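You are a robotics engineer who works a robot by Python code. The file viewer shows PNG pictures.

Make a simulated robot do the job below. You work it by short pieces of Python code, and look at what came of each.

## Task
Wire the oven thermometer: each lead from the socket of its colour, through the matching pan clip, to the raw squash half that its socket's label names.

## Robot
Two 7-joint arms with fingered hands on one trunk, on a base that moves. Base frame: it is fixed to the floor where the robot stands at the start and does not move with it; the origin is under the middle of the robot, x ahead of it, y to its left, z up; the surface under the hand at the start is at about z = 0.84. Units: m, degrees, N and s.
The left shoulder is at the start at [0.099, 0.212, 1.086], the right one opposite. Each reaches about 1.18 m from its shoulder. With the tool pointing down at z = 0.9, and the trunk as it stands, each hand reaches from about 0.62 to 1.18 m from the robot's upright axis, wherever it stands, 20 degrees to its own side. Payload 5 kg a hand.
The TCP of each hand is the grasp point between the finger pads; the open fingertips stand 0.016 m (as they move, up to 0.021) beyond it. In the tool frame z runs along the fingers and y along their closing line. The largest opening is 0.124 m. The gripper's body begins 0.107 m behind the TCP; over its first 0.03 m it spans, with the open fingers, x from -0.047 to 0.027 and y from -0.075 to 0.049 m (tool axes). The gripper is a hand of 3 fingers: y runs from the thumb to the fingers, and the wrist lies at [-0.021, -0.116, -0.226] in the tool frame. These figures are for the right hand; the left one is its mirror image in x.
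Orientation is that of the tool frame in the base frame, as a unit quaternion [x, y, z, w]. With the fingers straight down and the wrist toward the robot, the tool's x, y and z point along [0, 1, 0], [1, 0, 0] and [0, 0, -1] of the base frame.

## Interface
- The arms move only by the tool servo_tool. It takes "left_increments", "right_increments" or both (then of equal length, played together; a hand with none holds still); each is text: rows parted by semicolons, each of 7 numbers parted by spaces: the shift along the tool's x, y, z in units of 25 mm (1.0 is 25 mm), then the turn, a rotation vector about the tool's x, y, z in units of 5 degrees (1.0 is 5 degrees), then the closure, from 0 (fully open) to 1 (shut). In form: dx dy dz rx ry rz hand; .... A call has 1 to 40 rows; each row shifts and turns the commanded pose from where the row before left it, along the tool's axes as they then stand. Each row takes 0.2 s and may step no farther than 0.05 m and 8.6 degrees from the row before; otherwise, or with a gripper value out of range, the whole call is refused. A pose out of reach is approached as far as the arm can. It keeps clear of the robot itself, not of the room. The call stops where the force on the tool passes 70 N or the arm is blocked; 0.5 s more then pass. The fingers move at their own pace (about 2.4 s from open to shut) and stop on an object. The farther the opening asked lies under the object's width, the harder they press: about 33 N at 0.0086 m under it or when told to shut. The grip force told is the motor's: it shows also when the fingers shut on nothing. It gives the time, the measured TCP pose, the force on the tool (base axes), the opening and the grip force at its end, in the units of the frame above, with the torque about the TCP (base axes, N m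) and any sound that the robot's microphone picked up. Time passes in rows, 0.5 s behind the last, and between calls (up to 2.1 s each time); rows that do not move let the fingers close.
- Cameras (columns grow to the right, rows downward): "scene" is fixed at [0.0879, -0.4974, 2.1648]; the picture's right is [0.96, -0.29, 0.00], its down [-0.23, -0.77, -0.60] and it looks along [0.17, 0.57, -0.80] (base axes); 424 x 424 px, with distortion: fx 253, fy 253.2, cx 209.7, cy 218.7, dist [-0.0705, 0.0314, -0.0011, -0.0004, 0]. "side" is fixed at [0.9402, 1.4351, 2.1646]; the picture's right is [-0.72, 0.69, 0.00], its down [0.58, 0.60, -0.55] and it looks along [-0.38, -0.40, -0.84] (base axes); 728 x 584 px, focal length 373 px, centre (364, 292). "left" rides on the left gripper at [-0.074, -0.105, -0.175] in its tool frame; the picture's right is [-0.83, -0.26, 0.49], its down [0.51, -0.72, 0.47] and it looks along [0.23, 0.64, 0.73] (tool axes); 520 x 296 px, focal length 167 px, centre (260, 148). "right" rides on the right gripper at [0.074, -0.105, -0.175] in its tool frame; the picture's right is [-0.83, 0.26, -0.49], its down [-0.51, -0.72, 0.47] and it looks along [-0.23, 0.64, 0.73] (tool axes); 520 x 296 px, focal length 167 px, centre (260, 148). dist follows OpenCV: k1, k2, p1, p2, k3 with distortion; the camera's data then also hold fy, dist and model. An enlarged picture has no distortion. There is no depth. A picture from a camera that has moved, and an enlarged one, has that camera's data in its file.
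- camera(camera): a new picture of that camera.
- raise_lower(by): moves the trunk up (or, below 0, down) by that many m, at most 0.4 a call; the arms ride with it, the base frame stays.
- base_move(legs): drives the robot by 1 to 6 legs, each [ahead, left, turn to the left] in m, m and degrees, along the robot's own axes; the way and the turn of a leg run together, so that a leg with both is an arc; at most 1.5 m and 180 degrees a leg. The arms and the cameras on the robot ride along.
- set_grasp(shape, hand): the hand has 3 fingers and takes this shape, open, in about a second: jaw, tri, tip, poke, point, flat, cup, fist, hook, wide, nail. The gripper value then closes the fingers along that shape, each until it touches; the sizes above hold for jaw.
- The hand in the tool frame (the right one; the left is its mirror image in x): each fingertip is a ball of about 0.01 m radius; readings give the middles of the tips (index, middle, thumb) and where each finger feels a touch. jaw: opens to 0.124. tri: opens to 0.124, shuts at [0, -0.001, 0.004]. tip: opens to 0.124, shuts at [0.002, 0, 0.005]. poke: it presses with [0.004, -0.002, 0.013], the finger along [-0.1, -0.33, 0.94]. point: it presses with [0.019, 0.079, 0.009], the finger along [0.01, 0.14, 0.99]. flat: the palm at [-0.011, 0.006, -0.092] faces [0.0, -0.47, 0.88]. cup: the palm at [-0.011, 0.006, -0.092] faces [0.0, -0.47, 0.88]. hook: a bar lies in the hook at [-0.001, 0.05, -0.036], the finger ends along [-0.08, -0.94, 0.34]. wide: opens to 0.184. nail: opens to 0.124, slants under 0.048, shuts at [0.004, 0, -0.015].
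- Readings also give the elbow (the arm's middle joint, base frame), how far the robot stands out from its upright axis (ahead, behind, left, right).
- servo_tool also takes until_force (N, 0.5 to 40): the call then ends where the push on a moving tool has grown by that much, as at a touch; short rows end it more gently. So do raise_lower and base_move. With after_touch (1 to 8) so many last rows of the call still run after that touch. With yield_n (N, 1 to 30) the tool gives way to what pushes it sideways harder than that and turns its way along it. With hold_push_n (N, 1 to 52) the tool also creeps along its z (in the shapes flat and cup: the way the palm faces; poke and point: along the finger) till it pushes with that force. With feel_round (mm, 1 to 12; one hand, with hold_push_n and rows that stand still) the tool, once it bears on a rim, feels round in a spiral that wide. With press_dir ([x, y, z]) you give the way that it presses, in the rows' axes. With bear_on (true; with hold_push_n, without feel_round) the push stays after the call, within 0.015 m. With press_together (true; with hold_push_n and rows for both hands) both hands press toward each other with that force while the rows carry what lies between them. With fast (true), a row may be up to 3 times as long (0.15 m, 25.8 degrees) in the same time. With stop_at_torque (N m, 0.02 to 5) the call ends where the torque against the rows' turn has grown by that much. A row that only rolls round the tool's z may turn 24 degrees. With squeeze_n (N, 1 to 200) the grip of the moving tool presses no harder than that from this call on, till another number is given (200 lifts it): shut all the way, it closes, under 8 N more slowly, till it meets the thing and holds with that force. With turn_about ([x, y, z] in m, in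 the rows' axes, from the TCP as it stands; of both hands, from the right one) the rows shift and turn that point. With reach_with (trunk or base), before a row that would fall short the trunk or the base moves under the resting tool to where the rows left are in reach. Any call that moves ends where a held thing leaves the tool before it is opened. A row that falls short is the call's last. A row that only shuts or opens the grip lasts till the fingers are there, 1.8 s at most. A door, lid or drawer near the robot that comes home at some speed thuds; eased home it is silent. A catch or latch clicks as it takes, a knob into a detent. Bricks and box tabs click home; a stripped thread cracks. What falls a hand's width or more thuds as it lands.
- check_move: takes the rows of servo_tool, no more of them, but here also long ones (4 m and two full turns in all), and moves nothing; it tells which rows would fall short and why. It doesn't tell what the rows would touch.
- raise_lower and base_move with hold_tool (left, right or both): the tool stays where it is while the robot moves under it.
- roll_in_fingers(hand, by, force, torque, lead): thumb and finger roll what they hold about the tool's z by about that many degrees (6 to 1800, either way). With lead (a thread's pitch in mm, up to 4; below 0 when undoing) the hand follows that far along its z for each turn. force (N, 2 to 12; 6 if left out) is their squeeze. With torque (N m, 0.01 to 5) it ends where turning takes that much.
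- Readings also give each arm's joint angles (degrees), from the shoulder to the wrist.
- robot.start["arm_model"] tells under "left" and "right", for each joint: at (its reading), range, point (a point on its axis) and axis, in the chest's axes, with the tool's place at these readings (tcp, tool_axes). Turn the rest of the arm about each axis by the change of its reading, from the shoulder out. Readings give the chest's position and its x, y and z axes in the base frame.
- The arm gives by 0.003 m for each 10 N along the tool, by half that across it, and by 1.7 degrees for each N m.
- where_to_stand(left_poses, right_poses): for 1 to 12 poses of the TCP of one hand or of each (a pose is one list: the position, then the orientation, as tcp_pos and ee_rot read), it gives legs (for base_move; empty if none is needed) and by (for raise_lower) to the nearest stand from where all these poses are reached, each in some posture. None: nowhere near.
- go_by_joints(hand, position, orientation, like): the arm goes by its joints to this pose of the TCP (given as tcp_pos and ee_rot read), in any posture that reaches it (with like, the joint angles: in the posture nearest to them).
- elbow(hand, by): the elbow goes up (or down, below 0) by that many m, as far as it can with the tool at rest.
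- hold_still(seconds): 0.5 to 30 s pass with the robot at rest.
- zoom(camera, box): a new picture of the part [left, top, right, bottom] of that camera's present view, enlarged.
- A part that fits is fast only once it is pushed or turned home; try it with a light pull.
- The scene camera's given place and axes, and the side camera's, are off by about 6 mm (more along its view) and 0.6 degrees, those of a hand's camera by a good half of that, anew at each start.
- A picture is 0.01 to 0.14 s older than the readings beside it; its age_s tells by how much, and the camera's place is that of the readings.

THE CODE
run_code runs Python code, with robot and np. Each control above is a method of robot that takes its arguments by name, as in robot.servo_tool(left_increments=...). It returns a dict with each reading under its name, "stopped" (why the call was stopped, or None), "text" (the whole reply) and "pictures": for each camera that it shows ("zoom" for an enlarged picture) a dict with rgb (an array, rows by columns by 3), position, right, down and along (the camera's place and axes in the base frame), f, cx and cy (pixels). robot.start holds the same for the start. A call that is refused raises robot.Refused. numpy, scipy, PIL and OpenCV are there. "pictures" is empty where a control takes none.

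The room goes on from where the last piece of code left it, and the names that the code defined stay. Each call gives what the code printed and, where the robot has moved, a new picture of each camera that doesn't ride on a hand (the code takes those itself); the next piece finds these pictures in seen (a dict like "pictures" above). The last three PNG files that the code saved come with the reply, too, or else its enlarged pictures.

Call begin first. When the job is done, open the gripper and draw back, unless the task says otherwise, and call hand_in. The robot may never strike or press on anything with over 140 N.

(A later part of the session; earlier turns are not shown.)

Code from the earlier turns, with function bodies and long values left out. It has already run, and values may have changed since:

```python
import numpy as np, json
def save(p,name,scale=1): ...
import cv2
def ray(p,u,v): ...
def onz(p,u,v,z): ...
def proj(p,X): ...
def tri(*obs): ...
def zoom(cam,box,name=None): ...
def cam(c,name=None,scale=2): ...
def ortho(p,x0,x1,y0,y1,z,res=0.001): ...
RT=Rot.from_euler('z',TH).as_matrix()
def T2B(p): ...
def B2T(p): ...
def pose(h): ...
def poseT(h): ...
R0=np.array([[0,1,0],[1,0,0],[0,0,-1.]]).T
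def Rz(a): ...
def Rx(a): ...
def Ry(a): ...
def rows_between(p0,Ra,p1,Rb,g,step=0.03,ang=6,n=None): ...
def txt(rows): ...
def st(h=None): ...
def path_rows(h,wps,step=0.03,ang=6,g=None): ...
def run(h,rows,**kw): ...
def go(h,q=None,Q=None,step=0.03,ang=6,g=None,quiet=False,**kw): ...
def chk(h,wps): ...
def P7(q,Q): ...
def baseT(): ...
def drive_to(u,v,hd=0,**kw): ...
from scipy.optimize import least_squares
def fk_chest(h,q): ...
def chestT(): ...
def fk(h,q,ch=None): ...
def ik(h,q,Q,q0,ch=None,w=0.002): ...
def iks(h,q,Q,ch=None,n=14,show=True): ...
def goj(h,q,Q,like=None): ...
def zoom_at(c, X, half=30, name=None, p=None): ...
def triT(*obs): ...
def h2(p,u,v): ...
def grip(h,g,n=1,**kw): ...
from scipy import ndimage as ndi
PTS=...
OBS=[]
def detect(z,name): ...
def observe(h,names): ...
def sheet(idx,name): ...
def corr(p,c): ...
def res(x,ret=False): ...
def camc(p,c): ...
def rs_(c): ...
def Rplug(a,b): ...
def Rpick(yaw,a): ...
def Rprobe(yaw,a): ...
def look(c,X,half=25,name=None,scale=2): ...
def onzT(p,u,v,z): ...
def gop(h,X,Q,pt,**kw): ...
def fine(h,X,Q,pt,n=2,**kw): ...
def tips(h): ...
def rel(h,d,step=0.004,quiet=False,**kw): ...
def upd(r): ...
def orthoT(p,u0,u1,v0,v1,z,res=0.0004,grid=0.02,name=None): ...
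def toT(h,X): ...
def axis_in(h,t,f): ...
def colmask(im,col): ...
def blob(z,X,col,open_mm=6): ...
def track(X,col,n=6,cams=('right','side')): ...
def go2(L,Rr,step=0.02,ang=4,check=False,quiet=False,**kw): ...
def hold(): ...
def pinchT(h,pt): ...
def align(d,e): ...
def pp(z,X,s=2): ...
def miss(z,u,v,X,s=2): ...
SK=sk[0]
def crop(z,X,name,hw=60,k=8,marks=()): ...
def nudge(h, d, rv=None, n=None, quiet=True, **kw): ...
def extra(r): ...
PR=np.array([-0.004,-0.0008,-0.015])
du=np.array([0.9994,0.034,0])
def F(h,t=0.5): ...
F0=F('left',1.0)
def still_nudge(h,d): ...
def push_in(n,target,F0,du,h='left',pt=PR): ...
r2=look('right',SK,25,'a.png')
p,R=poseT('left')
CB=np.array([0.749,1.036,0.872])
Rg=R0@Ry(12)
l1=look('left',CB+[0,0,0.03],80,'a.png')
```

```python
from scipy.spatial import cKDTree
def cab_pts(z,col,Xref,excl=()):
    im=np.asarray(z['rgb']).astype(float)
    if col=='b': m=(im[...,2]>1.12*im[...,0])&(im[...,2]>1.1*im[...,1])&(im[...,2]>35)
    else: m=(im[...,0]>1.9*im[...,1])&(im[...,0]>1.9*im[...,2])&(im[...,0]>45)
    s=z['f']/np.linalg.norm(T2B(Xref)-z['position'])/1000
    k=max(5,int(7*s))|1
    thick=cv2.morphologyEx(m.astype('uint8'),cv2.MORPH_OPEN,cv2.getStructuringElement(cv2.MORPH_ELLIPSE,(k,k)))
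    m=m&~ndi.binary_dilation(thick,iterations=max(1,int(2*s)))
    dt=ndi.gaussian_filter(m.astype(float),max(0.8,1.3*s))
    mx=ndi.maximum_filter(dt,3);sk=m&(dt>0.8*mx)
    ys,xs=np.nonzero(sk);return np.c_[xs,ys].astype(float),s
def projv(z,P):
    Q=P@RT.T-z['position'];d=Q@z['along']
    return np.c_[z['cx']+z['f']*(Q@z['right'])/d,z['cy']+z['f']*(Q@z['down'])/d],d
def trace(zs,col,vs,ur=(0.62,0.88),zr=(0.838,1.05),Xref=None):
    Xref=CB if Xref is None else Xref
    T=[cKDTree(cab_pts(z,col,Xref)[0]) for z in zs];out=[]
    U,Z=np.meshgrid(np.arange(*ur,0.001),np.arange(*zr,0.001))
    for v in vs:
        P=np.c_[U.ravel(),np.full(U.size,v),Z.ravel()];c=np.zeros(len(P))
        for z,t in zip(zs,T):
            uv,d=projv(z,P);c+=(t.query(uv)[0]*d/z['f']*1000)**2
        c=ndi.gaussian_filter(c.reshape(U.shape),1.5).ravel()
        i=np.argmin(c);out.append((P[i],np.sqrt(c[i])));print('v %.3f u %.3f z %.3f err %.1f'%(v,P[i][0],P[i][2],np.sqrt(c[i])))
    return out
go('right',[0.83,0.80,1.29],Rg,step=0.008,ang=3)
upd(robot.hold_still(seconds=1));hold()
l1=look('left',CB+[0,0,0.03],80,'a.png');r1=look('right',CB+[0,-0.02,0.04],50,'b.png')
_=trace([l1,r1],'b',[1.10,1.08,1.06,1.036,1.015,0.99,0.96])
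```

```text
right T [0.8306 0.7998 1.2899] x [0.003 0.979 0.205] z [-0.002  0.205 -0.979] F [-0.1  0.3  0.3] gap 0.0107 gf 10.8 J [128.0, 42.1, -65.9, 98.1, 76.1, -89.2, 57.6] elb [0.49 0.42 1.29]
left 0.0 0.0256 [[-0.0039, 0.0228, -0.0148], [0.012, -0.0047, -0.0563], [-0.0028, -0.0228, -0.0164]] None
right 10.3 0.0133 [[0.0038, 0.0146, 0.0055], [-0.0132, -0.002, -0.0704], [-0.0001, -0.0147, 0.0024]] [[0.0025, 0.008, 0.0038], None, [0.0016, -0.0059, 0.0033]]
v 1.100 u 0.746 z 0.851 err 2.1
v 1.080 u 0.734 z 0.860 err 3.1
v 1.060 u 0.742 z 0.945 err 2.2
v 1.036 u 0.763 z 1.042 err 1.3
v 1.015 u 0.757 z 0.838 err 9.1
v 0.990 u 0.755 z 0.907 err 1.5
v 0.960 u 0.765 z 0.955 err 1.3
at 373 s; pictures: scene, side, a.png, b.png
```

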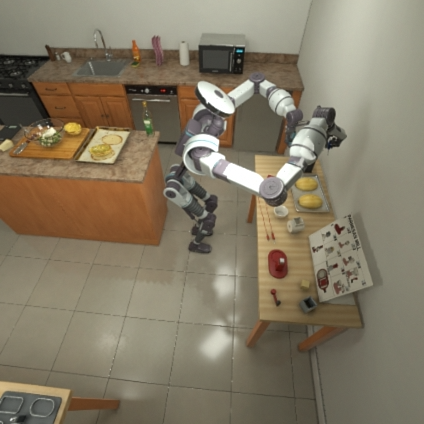

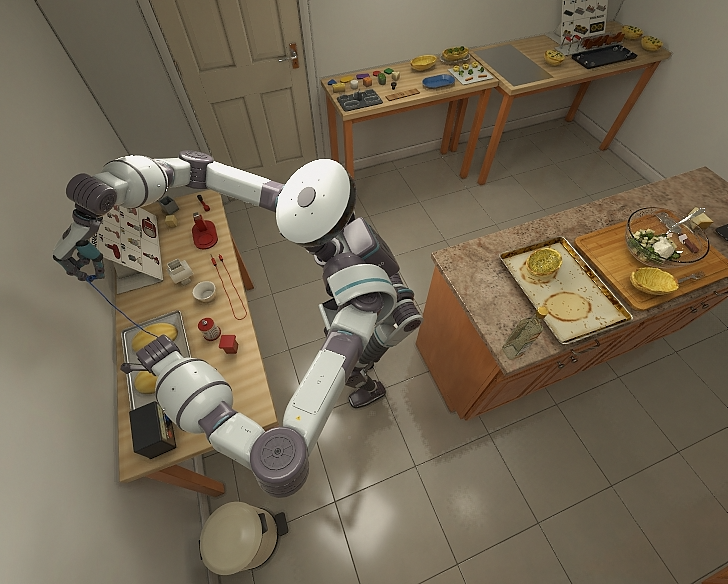

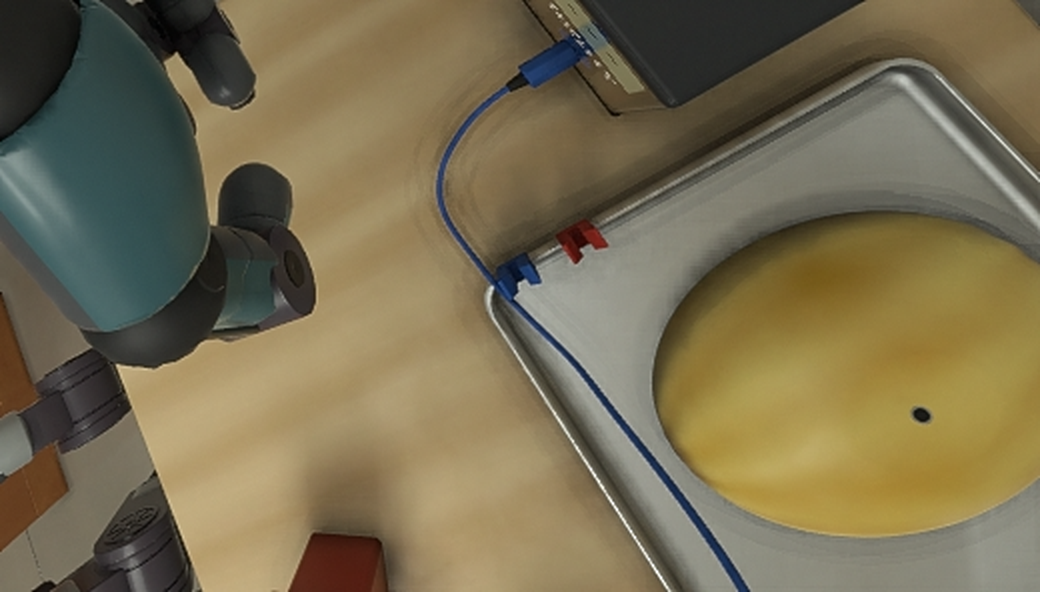

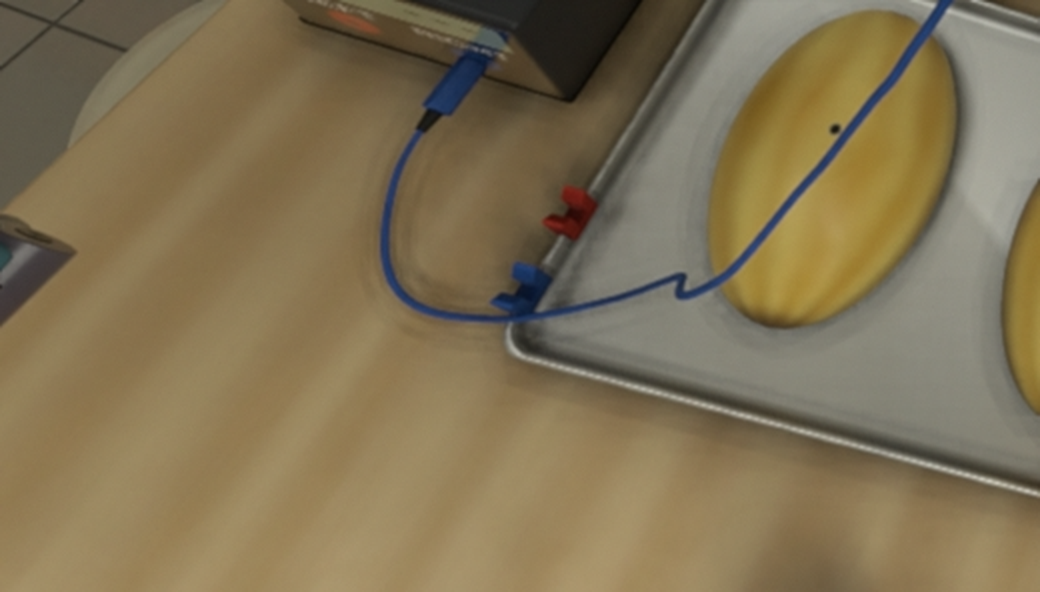

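```python
go('left',[0.64,1.17,1.0],Rz(-10)@R0@Rx(-10),step=0.02)
go('right',[0.82,0.82,1.335],Rg,step=0.005,ang=3)
upd(robot.hold_still(seconds=1));hold()
l1=look('left',CB+[0,0,0.02],45,'a.png');r1=look('right',CB+[0,0,0.02],35,'b.png')
_=trace([l1,r1],'b',[1.10,1.08,1.06,1.036,1.015,0.99])
```

```text
left T [0.6403 1.171  1.0005] x [0.175 0.985 0.   ] z [ 0.175 -0.031 -0.984] F [-0.3 -0.   0.8] gap 0.0256 gf 0.0 J [136.4, 77.1, -111.9, 141.3, -134.2, 60.0, -112.0] elb [0.27 1.6  1.25]
right T [0.8192 0.8203 1.3362] x [0.003 0.979 0.205] z [-0.002  0.205 -0.979] F [0.7 0.6 0. ] gap 0.0109 gf 9.8 J [130.4, 39.0, -64.1, 96.1, 77.1, -92.9, 58.5] elb [0.5  0.44 1.32]
left 0.2 0.0256 [[-0.0039, 0.0228, -0.0148], [0.012, -0.0047, -0.0563], [-0.0028, -0.0228, -0.0164]] None
right 10.2 0.0109 [[0.0038, 0.0146, 0.0055], [-0.0132, -0.002, -0.0704], [0.0006, -0.0141, 0.0036]] [[0.0016, 0.0083, 0.0037], None, [0.0013, -0.0055, 0.0043]]
v 1.100 u 0.761 z 0.870 err 1.0
v 1.080 u 0.745 z 0.868 err 1.5
v 1.060 u 0.743 z 0.869 err 1.6
v 1.036 u 0.751 z 0.866 err 5.6
v 1.015 u 0.767 z 0.886 err 1.1
v 0.990 u 0.783 z 0.910 err 0.9
at 381 s; pictures: scene, side, a.png, b.png
```

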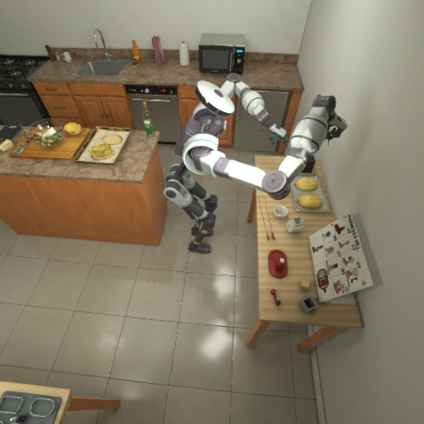

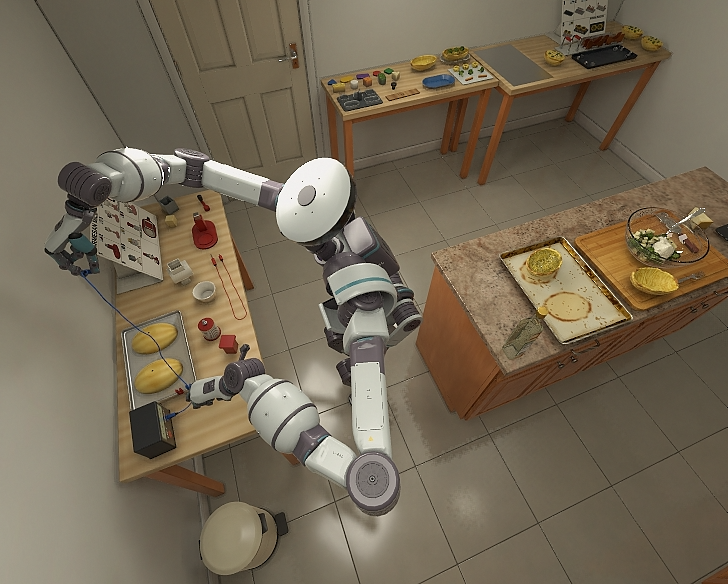

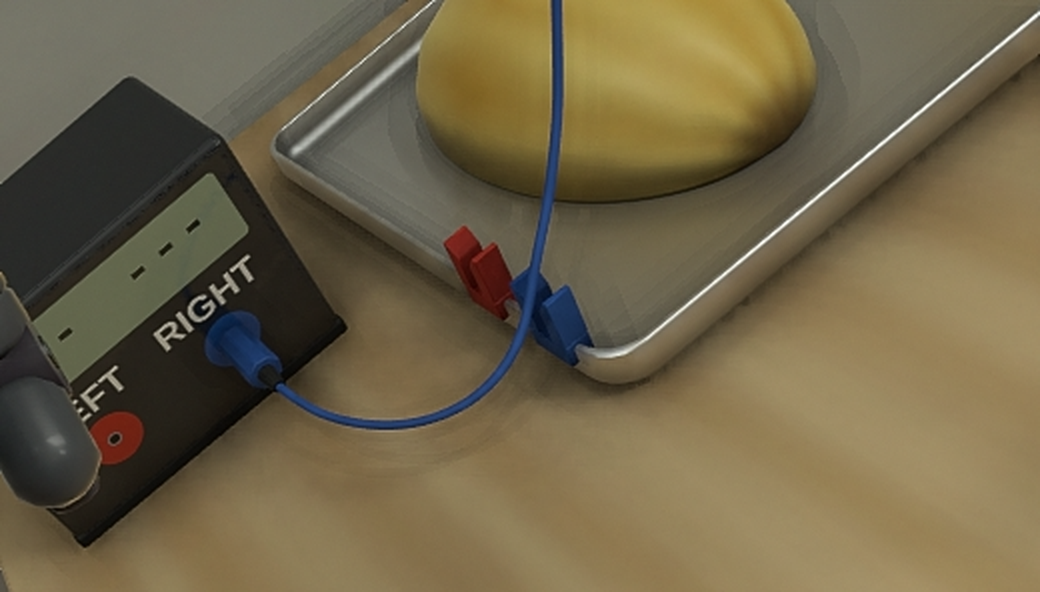

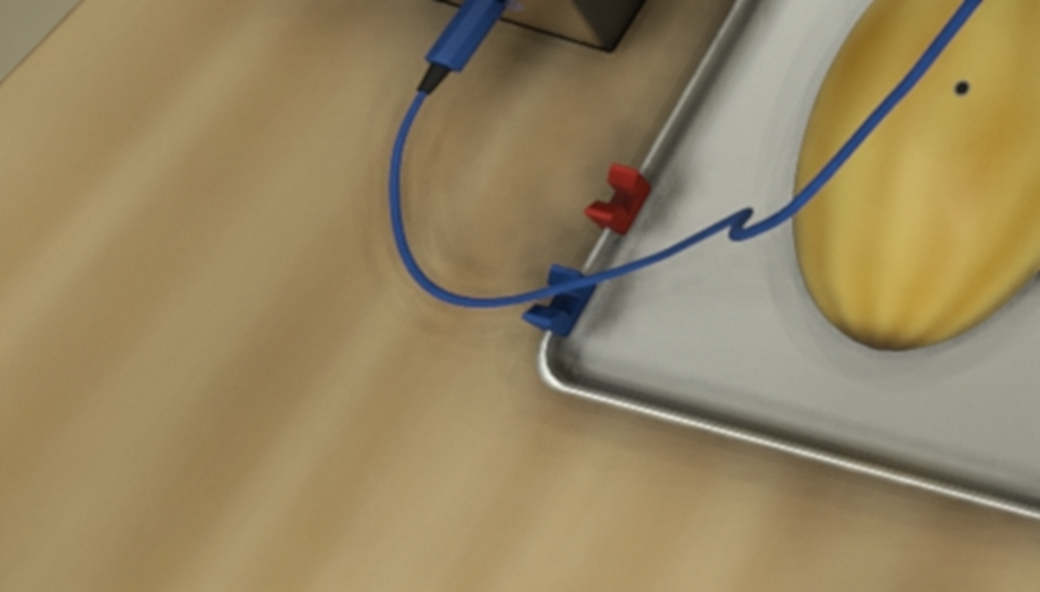

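```python
go('right',[0.765,0.80,1.30],Rg,step=0.005,ang=3)
upd(robot.hold_still(seconds=0.7))
l1=look('left',CB+[0,0,0.01],25,'a.png')
go('right',[0.75,0.77,1.23],Rg,step=0.005,ang=3)
upd(robot.hold_still(seconds=0.7))
l1=look('left',CB+[0,0,0.01],25,'b.png');r1=look('right',CB+[0,-0.02,0.02],35,'c.png')
_=trace([l1,r1],'b',[1.08,1.06,1.015,0.99])
```

```text
right T [0.7639 0.8007 1.3007] x [-0.006  0.978  0.206] z [-0.001  0.206 -0.978] F [-0.6 -0.6 -0.5] gap 0.0109 gf 9.9 J [128.0, 45.9, -63.6, 107.6, 78.6, -92.2, 62.9] elb [0.47 0.39 1.29]
right T [0.7504 0.7722 1.2296] x [0.002 0.977 0.212] z [ 0.008  0.212 -0.977] F [-0.1 -0.   0.7] gap 0.0109 gf 10.4 J [124.4, 52.8, -65.9, 114.6, 76.8, -86.9, 64.2] elb [0.43 0.35 1.26]
v 1.080 u 0.739 z 0.862 err 1.3
v 1.060 u 0.741 z 0.856 err 1.3
v 1.015 u 0.758 z 0.866 err 1.0
v 0.990 u 0.767 z 0.868 err 1.2
at 390 s; pictures: scene, side, a.png, b.png, c.png
```

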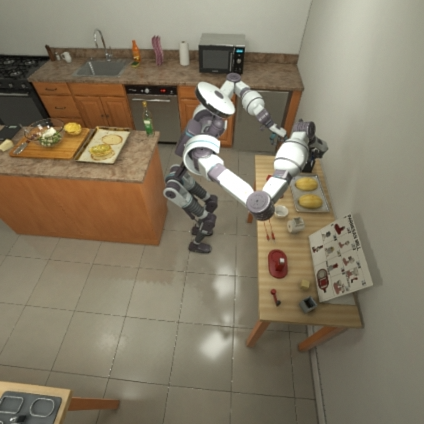

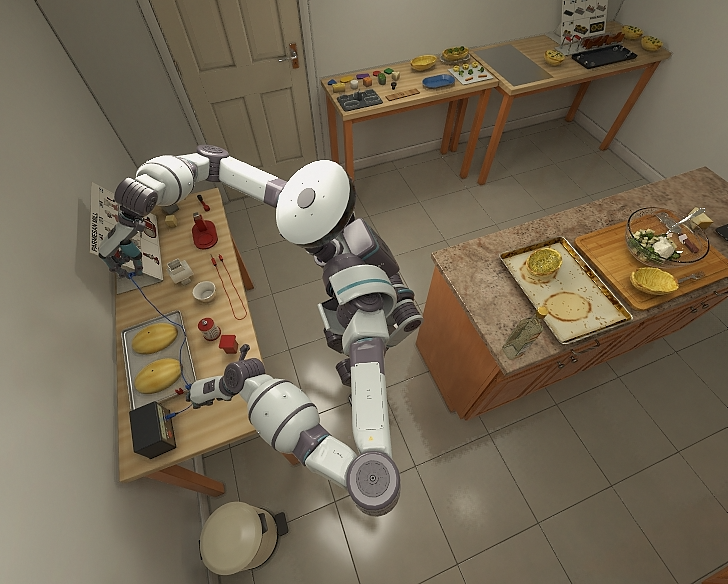

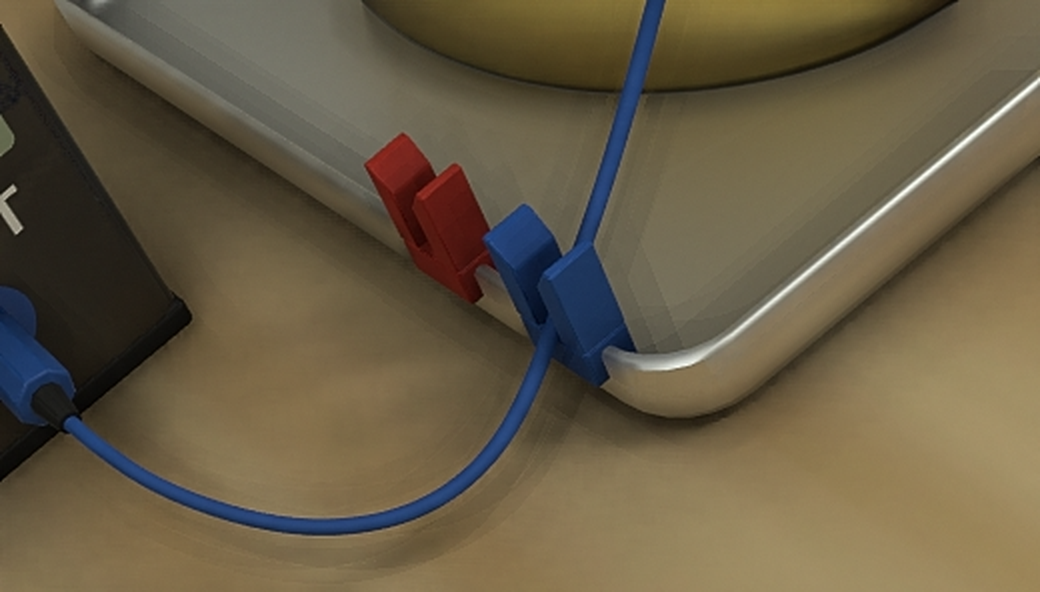

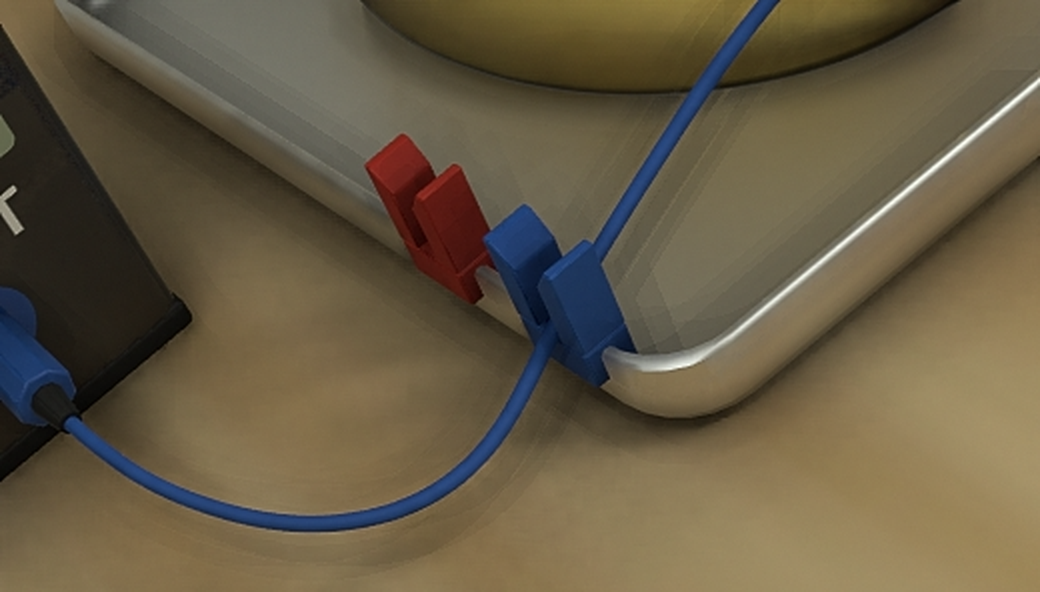

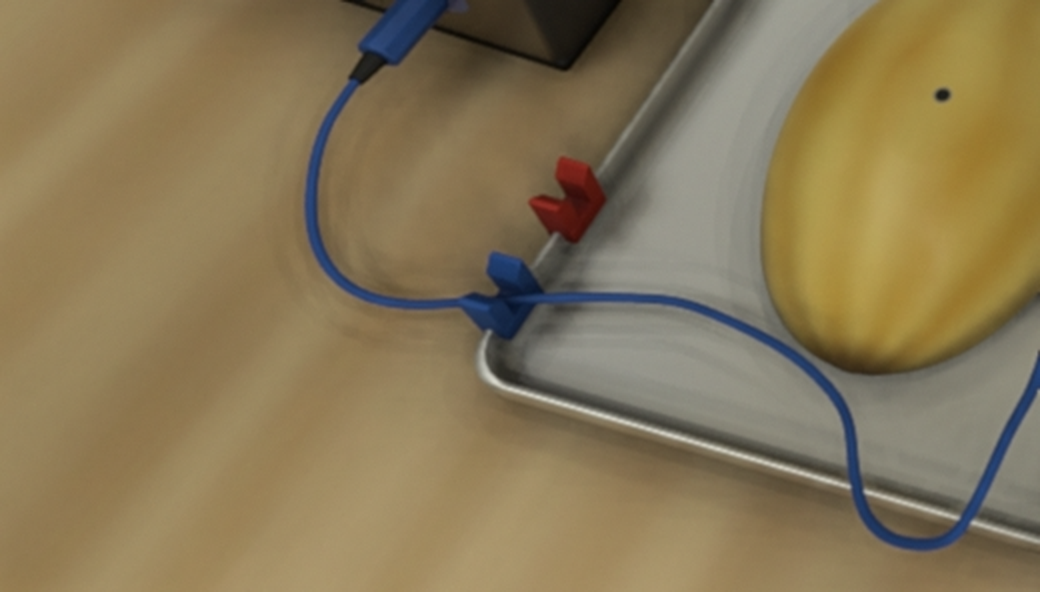

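```python
RH=PTS['rh'].copy();LH=PTS['lh'].copy()
PT=np.array([-0.038,0,0.037]);PD=np.array([-0.766,0,0.643])
RQ=Rprobe(0,40)
go('right',[0.77,0.70,1.12],R0@Ry(30),step=0.008,ang=3)
gop('right',RH+[0,0,0.03],RQ,PT,step=0.008,ang=3)
RL=Rz(-25)@R0@Rx(-20)
print(chk('left',[([0.76,1.02,1.02],RL),([0.80,0.97,1.0],RL)]))
cam('left','a.png');cam('right','b.png');hold()
```

```text
right T [0.7701 0.6975 1.1193] x [-0.002  0.865  0.502] z [-0.001  0.502 -0.865] F [ 0.2 -0.   0.2] gap 0.0127 gf 9.9 J [107.3, 67.8, -65.8, 114.7, 81.8, -58.9, 57.5] elb [0.33 0.28 1.2 ]
right T [0.8559 0.7663 0.9873] x [-0.009  0.647  0.762] z [ 0.     0.762 -0.647] F [0.5 0.  0.1] gap 0.0125 gf 10.0 J [91.4, 58.0, -66.6, 101.2, 85.5, -33.8, 51.9] elb [0.38 0.33 1.11]
every row is in reach
left fingertips at the last pose, as now bent (base frame): [[1.116, 0.576, 1.021], [1.101, 0.616, 1.051], [1.088, 0.609, 1.006]]
left 0.1 0.0256 [[-0.0039, 0.0228, -0.0148], [0.012, -0.0047, -0.0563], [-0.0028, -0.0228, -0.0164]] None
right 10.0 0.0125 [[0.0038, 0.0146, 0.0055], [-0.0132, -0.002, -0.0704], [0.0009, -0.0144, 0.0019]] [[0.0026, 0.0082, 0.0047], None, [0.0005, -0.0061, 0.0032]]
at 399 s; pictures: scene, side, a.png, b.png
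```

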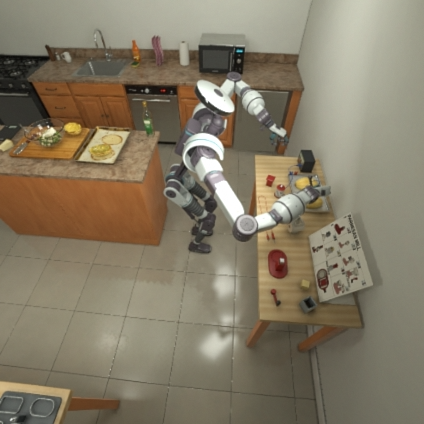

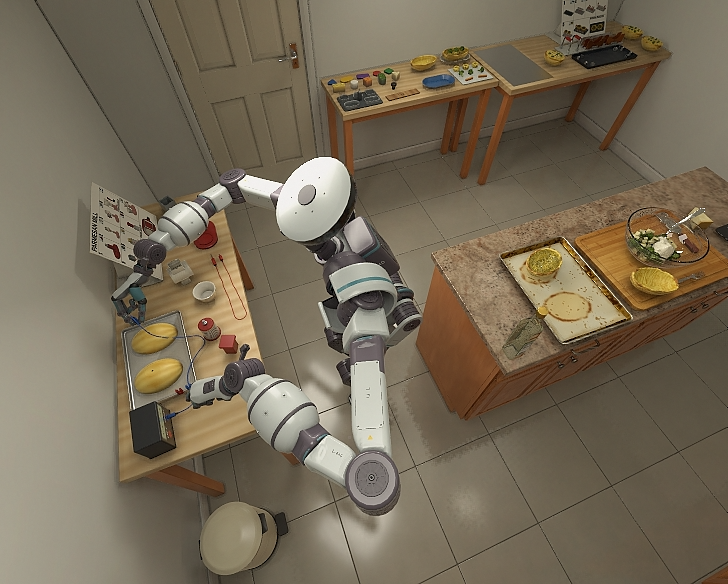

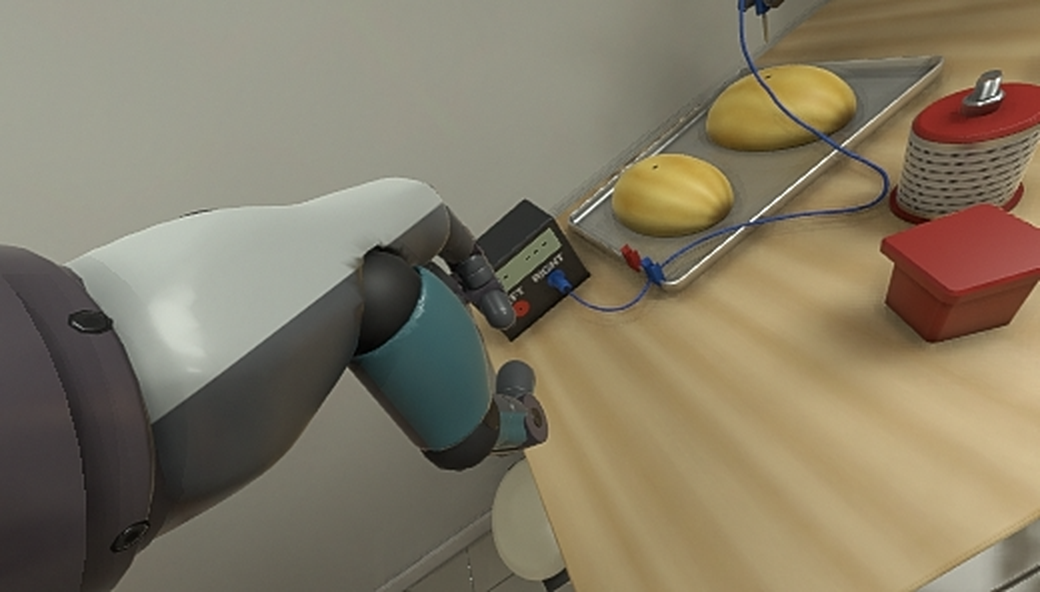

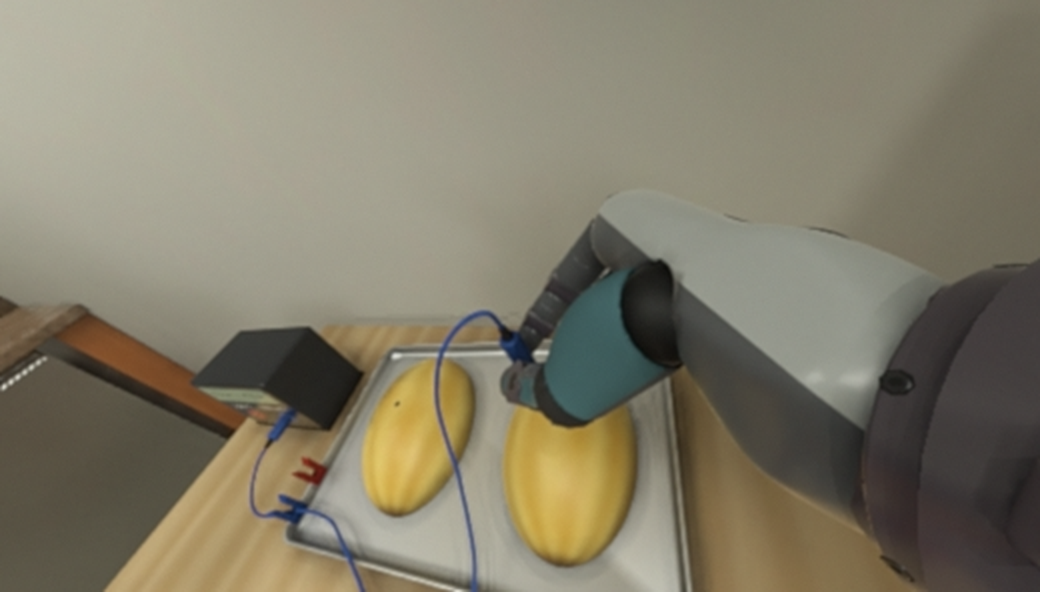

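```python
go('left',[0.76,1.02,1.02],RL,step=0.02)
upd(robot.hold_still(seconds=0.7))
X=RH+[0,0,0.05]
l1=look('left',X,32,'a.png');s1=look('side',X,20,'b.png',1.5);c1=look('scene',X,14,'c.png',2)
```

```text
left T [0.7596 1.0183 1.0184] x [ 0.429  0.903 -0.005] z [ 0.305 -0.15  -0.94 ] F [-0.6 -0.5  1.1] gap 0.0256 gf 0.2 J [132.4, 55.3, -111.2, 127.0, -144.8, 46.1, -105.7] elb [0.42 1.51 1.29]
at 403 s; pictures: scene, side, a.png, b.png, c.png
```

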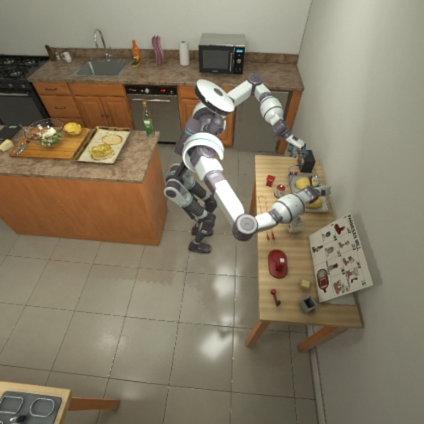

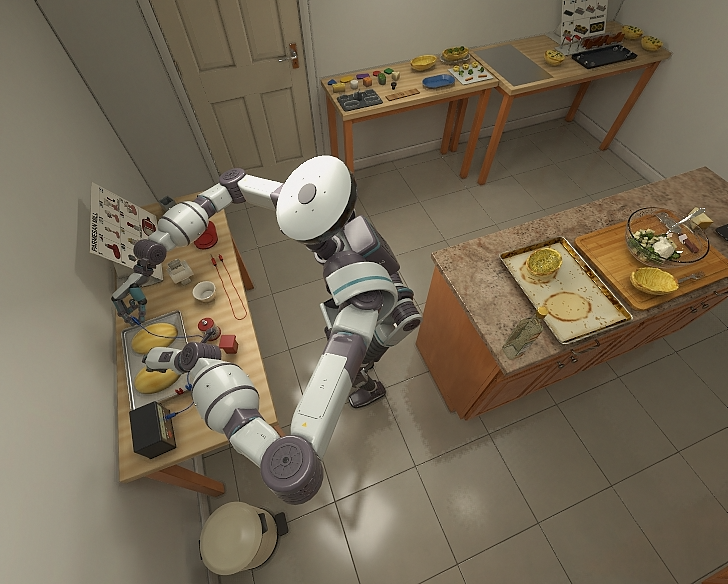

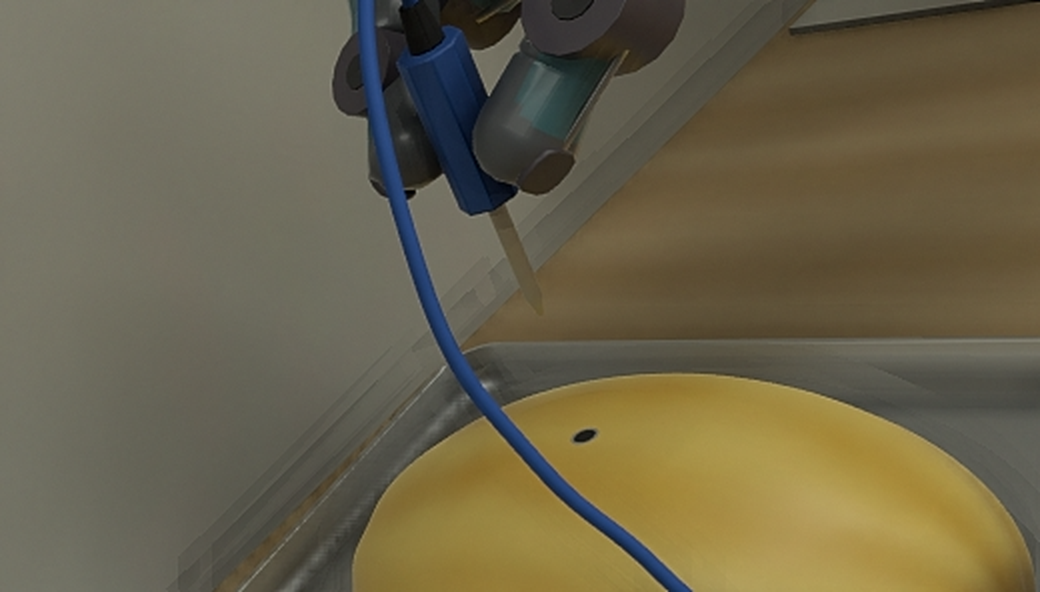

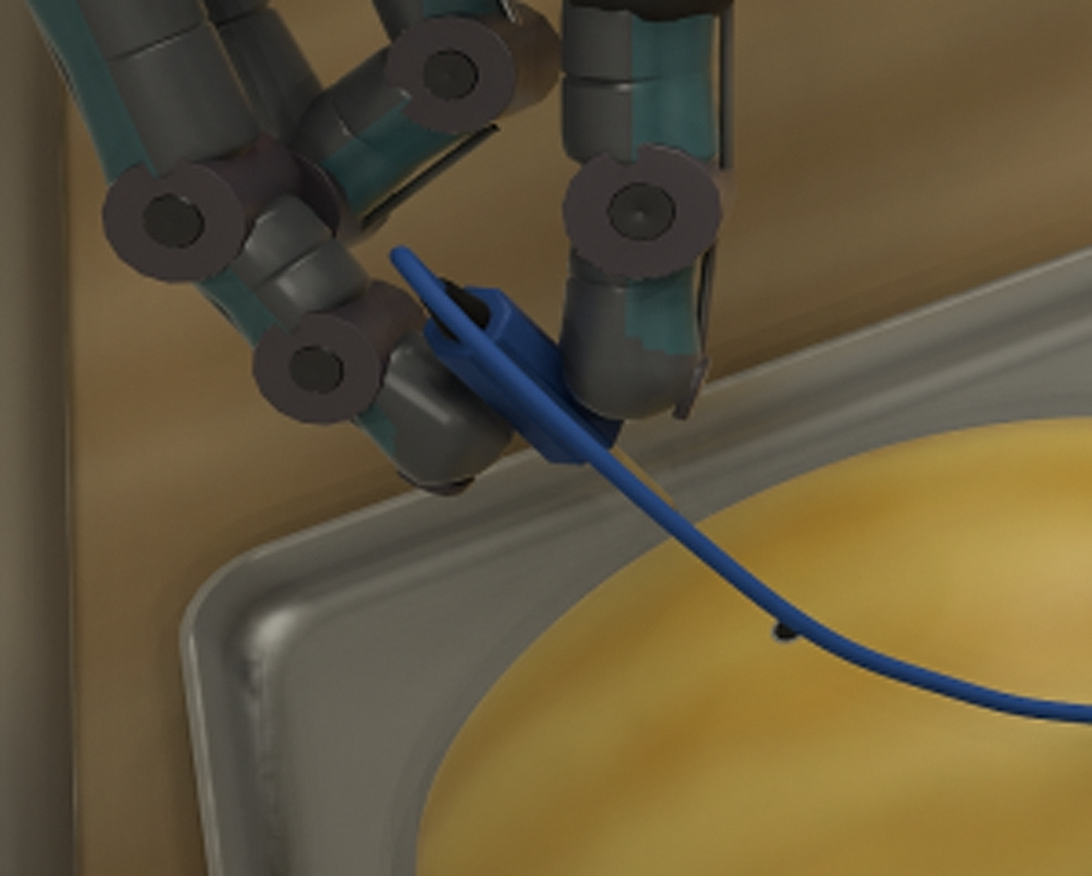

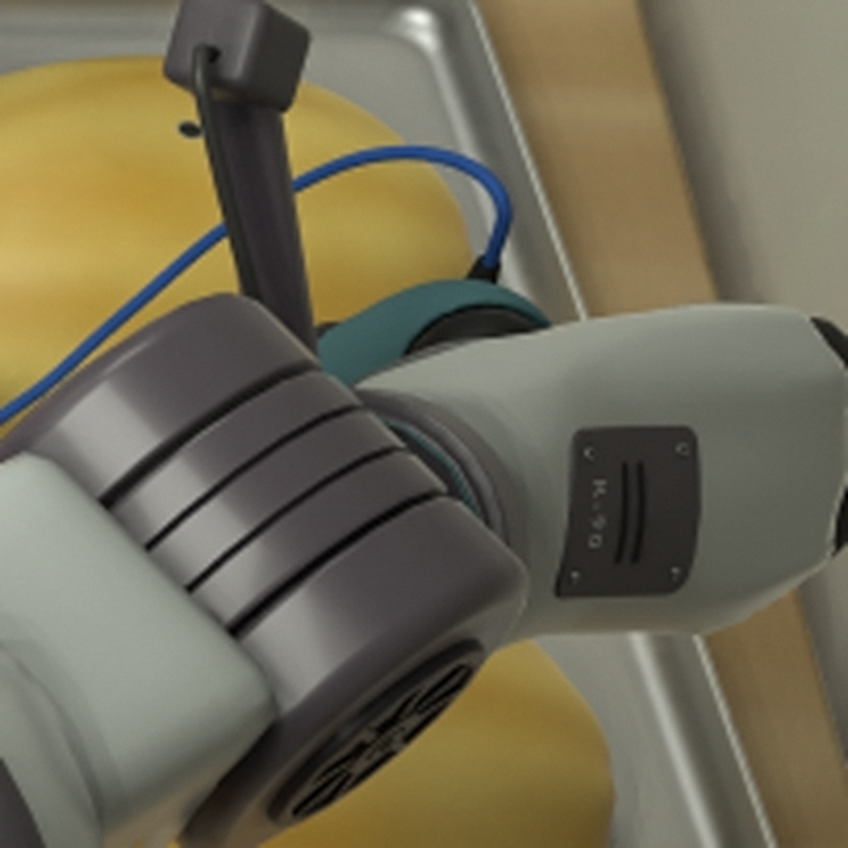

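```python
QA=Rplug(0,55);pA=[0.78,1.0,1.03]
print(chk('left',[(pA,QA)]))
go('left',pA,QA,step=0.02);upd(robot.hold_still(seconds=0.7))
l2=look('left',X+[0,0,0.01],36,'a.png');r1=look('right',RH+[0,0,0.10],25,'b.png')
```

```text
every row is in reach
left fingertips at the last pose, as now bent (base frame): [[1.116, 0.65, 1.02], [1.108, 0.673, 1.066], [1.105, 0.626, 1.058]]
left T [0.7806 1.0022 1.0302] x [-1.    -0.    -0.003] z [ 0.002 -0.816 -0.578] F [-0.5 -0.1 -0.4] gap 0.0256 gf 0.0 J [127.0, 46.8, -97.3, 102.5, -74.4, 73.1, -36.1] elb [0.48 1.46 1.27]
at 408 s; pictures: scene, side, a.png, b.png
```

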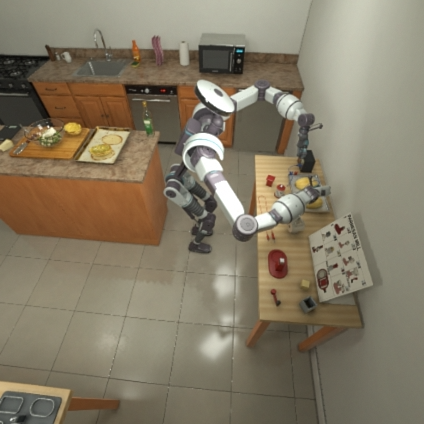

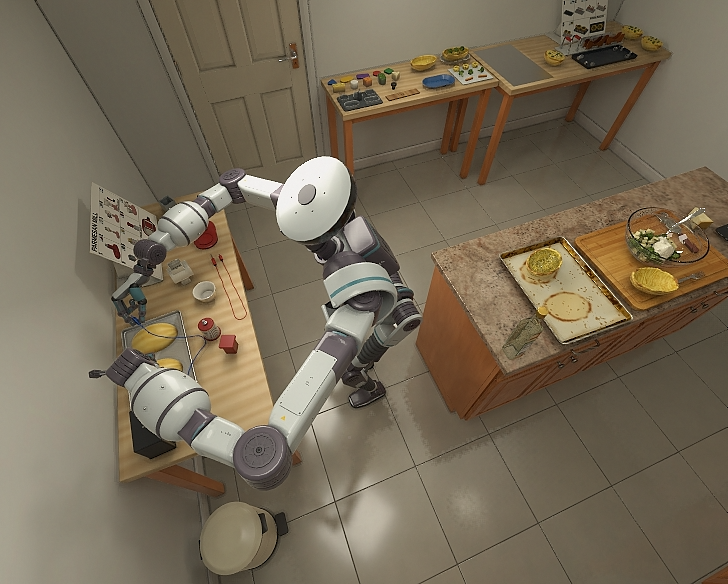

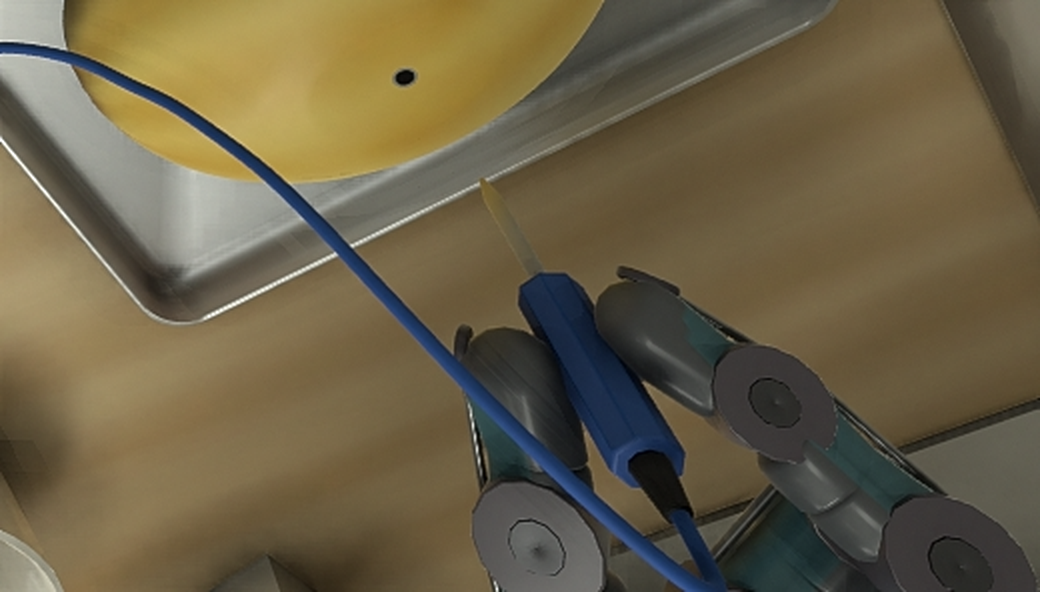

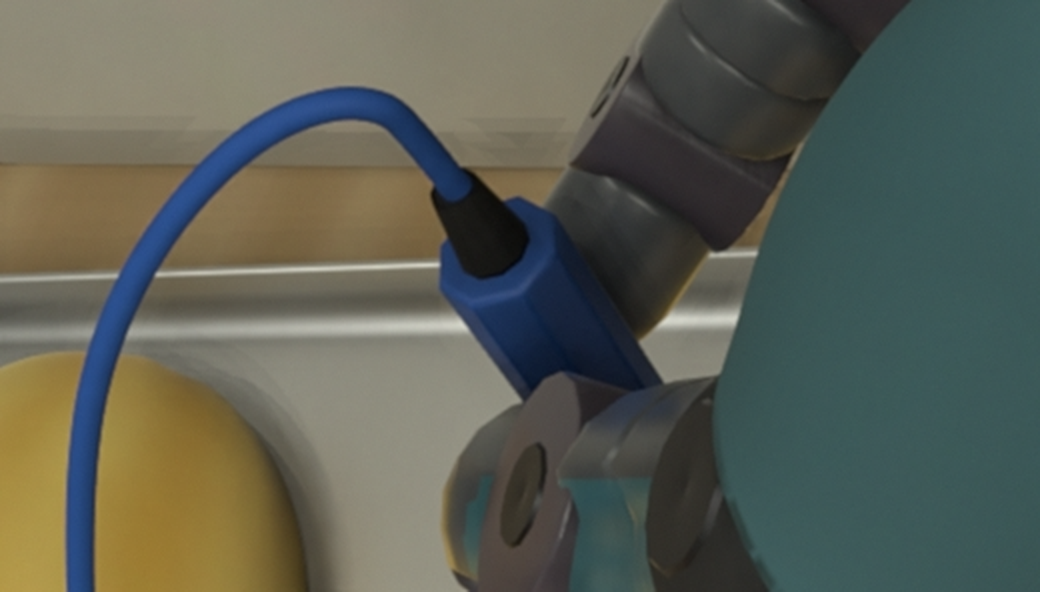

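```python
t=triT(h2(l1,541,317),h2(l2,482,179));e=triT(h2(l1,413,5),h2(l2,680,513));ho=triT(h2(l1,585,436),h2(l2,405,77))
d=(t[0]-e[0]);print(t,e,ho,np.linalg.norm(d),d/np.linalg.norm(d),t[0]-ho[0]);PT,PD=axis_in('right',t[0],e[0])
# hole normal from the dark disc's second moments in the earlier views
def hole_normal(nm):
    D=[]
    for o in OBS:
        if o['n']!=nm: continue
        z=camc(o['z'],o['h']);im=np.asarray(z['rgb']).astype(float)[...,0];u,v=o['uv'];H,W=im.shape
        Y,X_=np.mgrid[:H,:W];near=(X_-u)**2+(Y-v)**2<22**2;bg=np.median(im[near]);lo=im[near].min()
        w=np.clip((bg-8-im)/(bg-8-lo),0,1)*near;w[w<0.15]=0
        mu=np.array([(w*X_).sum(),(w*Y).sum()])/w.sum();dx=X_-mu[0];dy=Y-mu[1]
        C=np.array([[(w*dx*dx).sum(),(w*dx*dy).sum()],[(w*dx*dy).sum(),(w*dy*dy).sum()]])/w.sum();D.append((z,C,o['h']))
    def f(x):
        n=np.array([x[0],x[1],1]);n/=np.linalg.norm(n);a=np.cross([0,1,0],n);a/=np.linalg.norm(a);b=np.cross(n,a);r=[]
        for z,C,h in D:
            c=proj(z,T2B(PTS[nm]));J=np.c_[proj(z,T2B(PTS[nm]+a*x[2]))-c,proj(z,T2B(PTS[nm]+b*x[2]))-c]
            M=J@J.T/4+np.eye(2)*(x[3] if h=='left' else x[4]);r+=list(((M-C)/np.trace(C)).ravel())
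        return r
    s=least_squares(f,[0,0,0.0025,0.5,1.0],x_scale=[1,1,0.001,1,1],loss='soft_l1',f_scale=0.03);return s.x,len(D)
print(hole_normal('rh'),hole_normal('lh'))
```

```text
(array([0.8609, 0.7658, 0.9356]), [0.0014, 0.0014]) (array([0.8578, 0.7701, 1.0215]), [0.0016, 0.0016]) (array([0.8585, 0.7691, 0.9009]), [0.0016, 0.0016]) 0.08604030418703451 [ 0.037  -0.0497 -0.9981] [ 0.0024 -0.0033  0.0347]
tip [-0.0399  0.0042  0.0315] dir [-0.7938  0.0315  0.6074] L 0.0860 a 37.4 yaw 1.8
(array([-0.0108, -0.0222,  0.0028,  0.0877, -0.8408]), 9) (array([-0.0283, -0.0041,  0.0028, -0.5117, -1.2952]), 10)
at 408 s; pictures: none, as the robot has not moved
```

```python
HO=ho[0].copy()
p,R=poseT('right');QP=align(R@PD,[0,0,-1])@R
gop('right',HO+[0,0,0.012],QP,PT,step=0.005,ang=2);upd(robot.hold_still(seconds=0.5))
gop('right',HO+[0,0,0.004],QP,PT,step=0.003,until_force=3);upd(robot.hold_still(seconds=0.5))
print(pinchT('right',PT)-HO)
l2=crop(look('left',HO,25),HO+[0,0,0.005],'a.png',hw=80,k=6);s1=crop(look('side',HO,20),HO+[0,0,0.005],'b.png',hw=80,k=6)
```

```text
right T [0.8551 0.7678 0.9639] x [0.023 0.605 0.796] z [-0.023  0.797 -0.604] F [-0.  -0.2 -0.3] gap 0.0111 gf 10.4 J [88.6, 57.4, -66.2, 99.3, 89.9, -32.1, 48.9] elb [0.38 0.33 1.09]
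right T [0.8546 0.7685 0.9579] x [0.021 0.605 0.796] z [-0.024  0.796 -0.605] F [ 0.5 -0.2 -0.4] gap 0.0111 gf 10.3 J [88.0, 57.2, -66.2, 99.1, 89.8, -31.6, 48.5] elb [0.38 0.33 1.09]
[-0.0014  0.0007  0.0058]
at 411 s; pictures: scene, side, a.png, b.png
```

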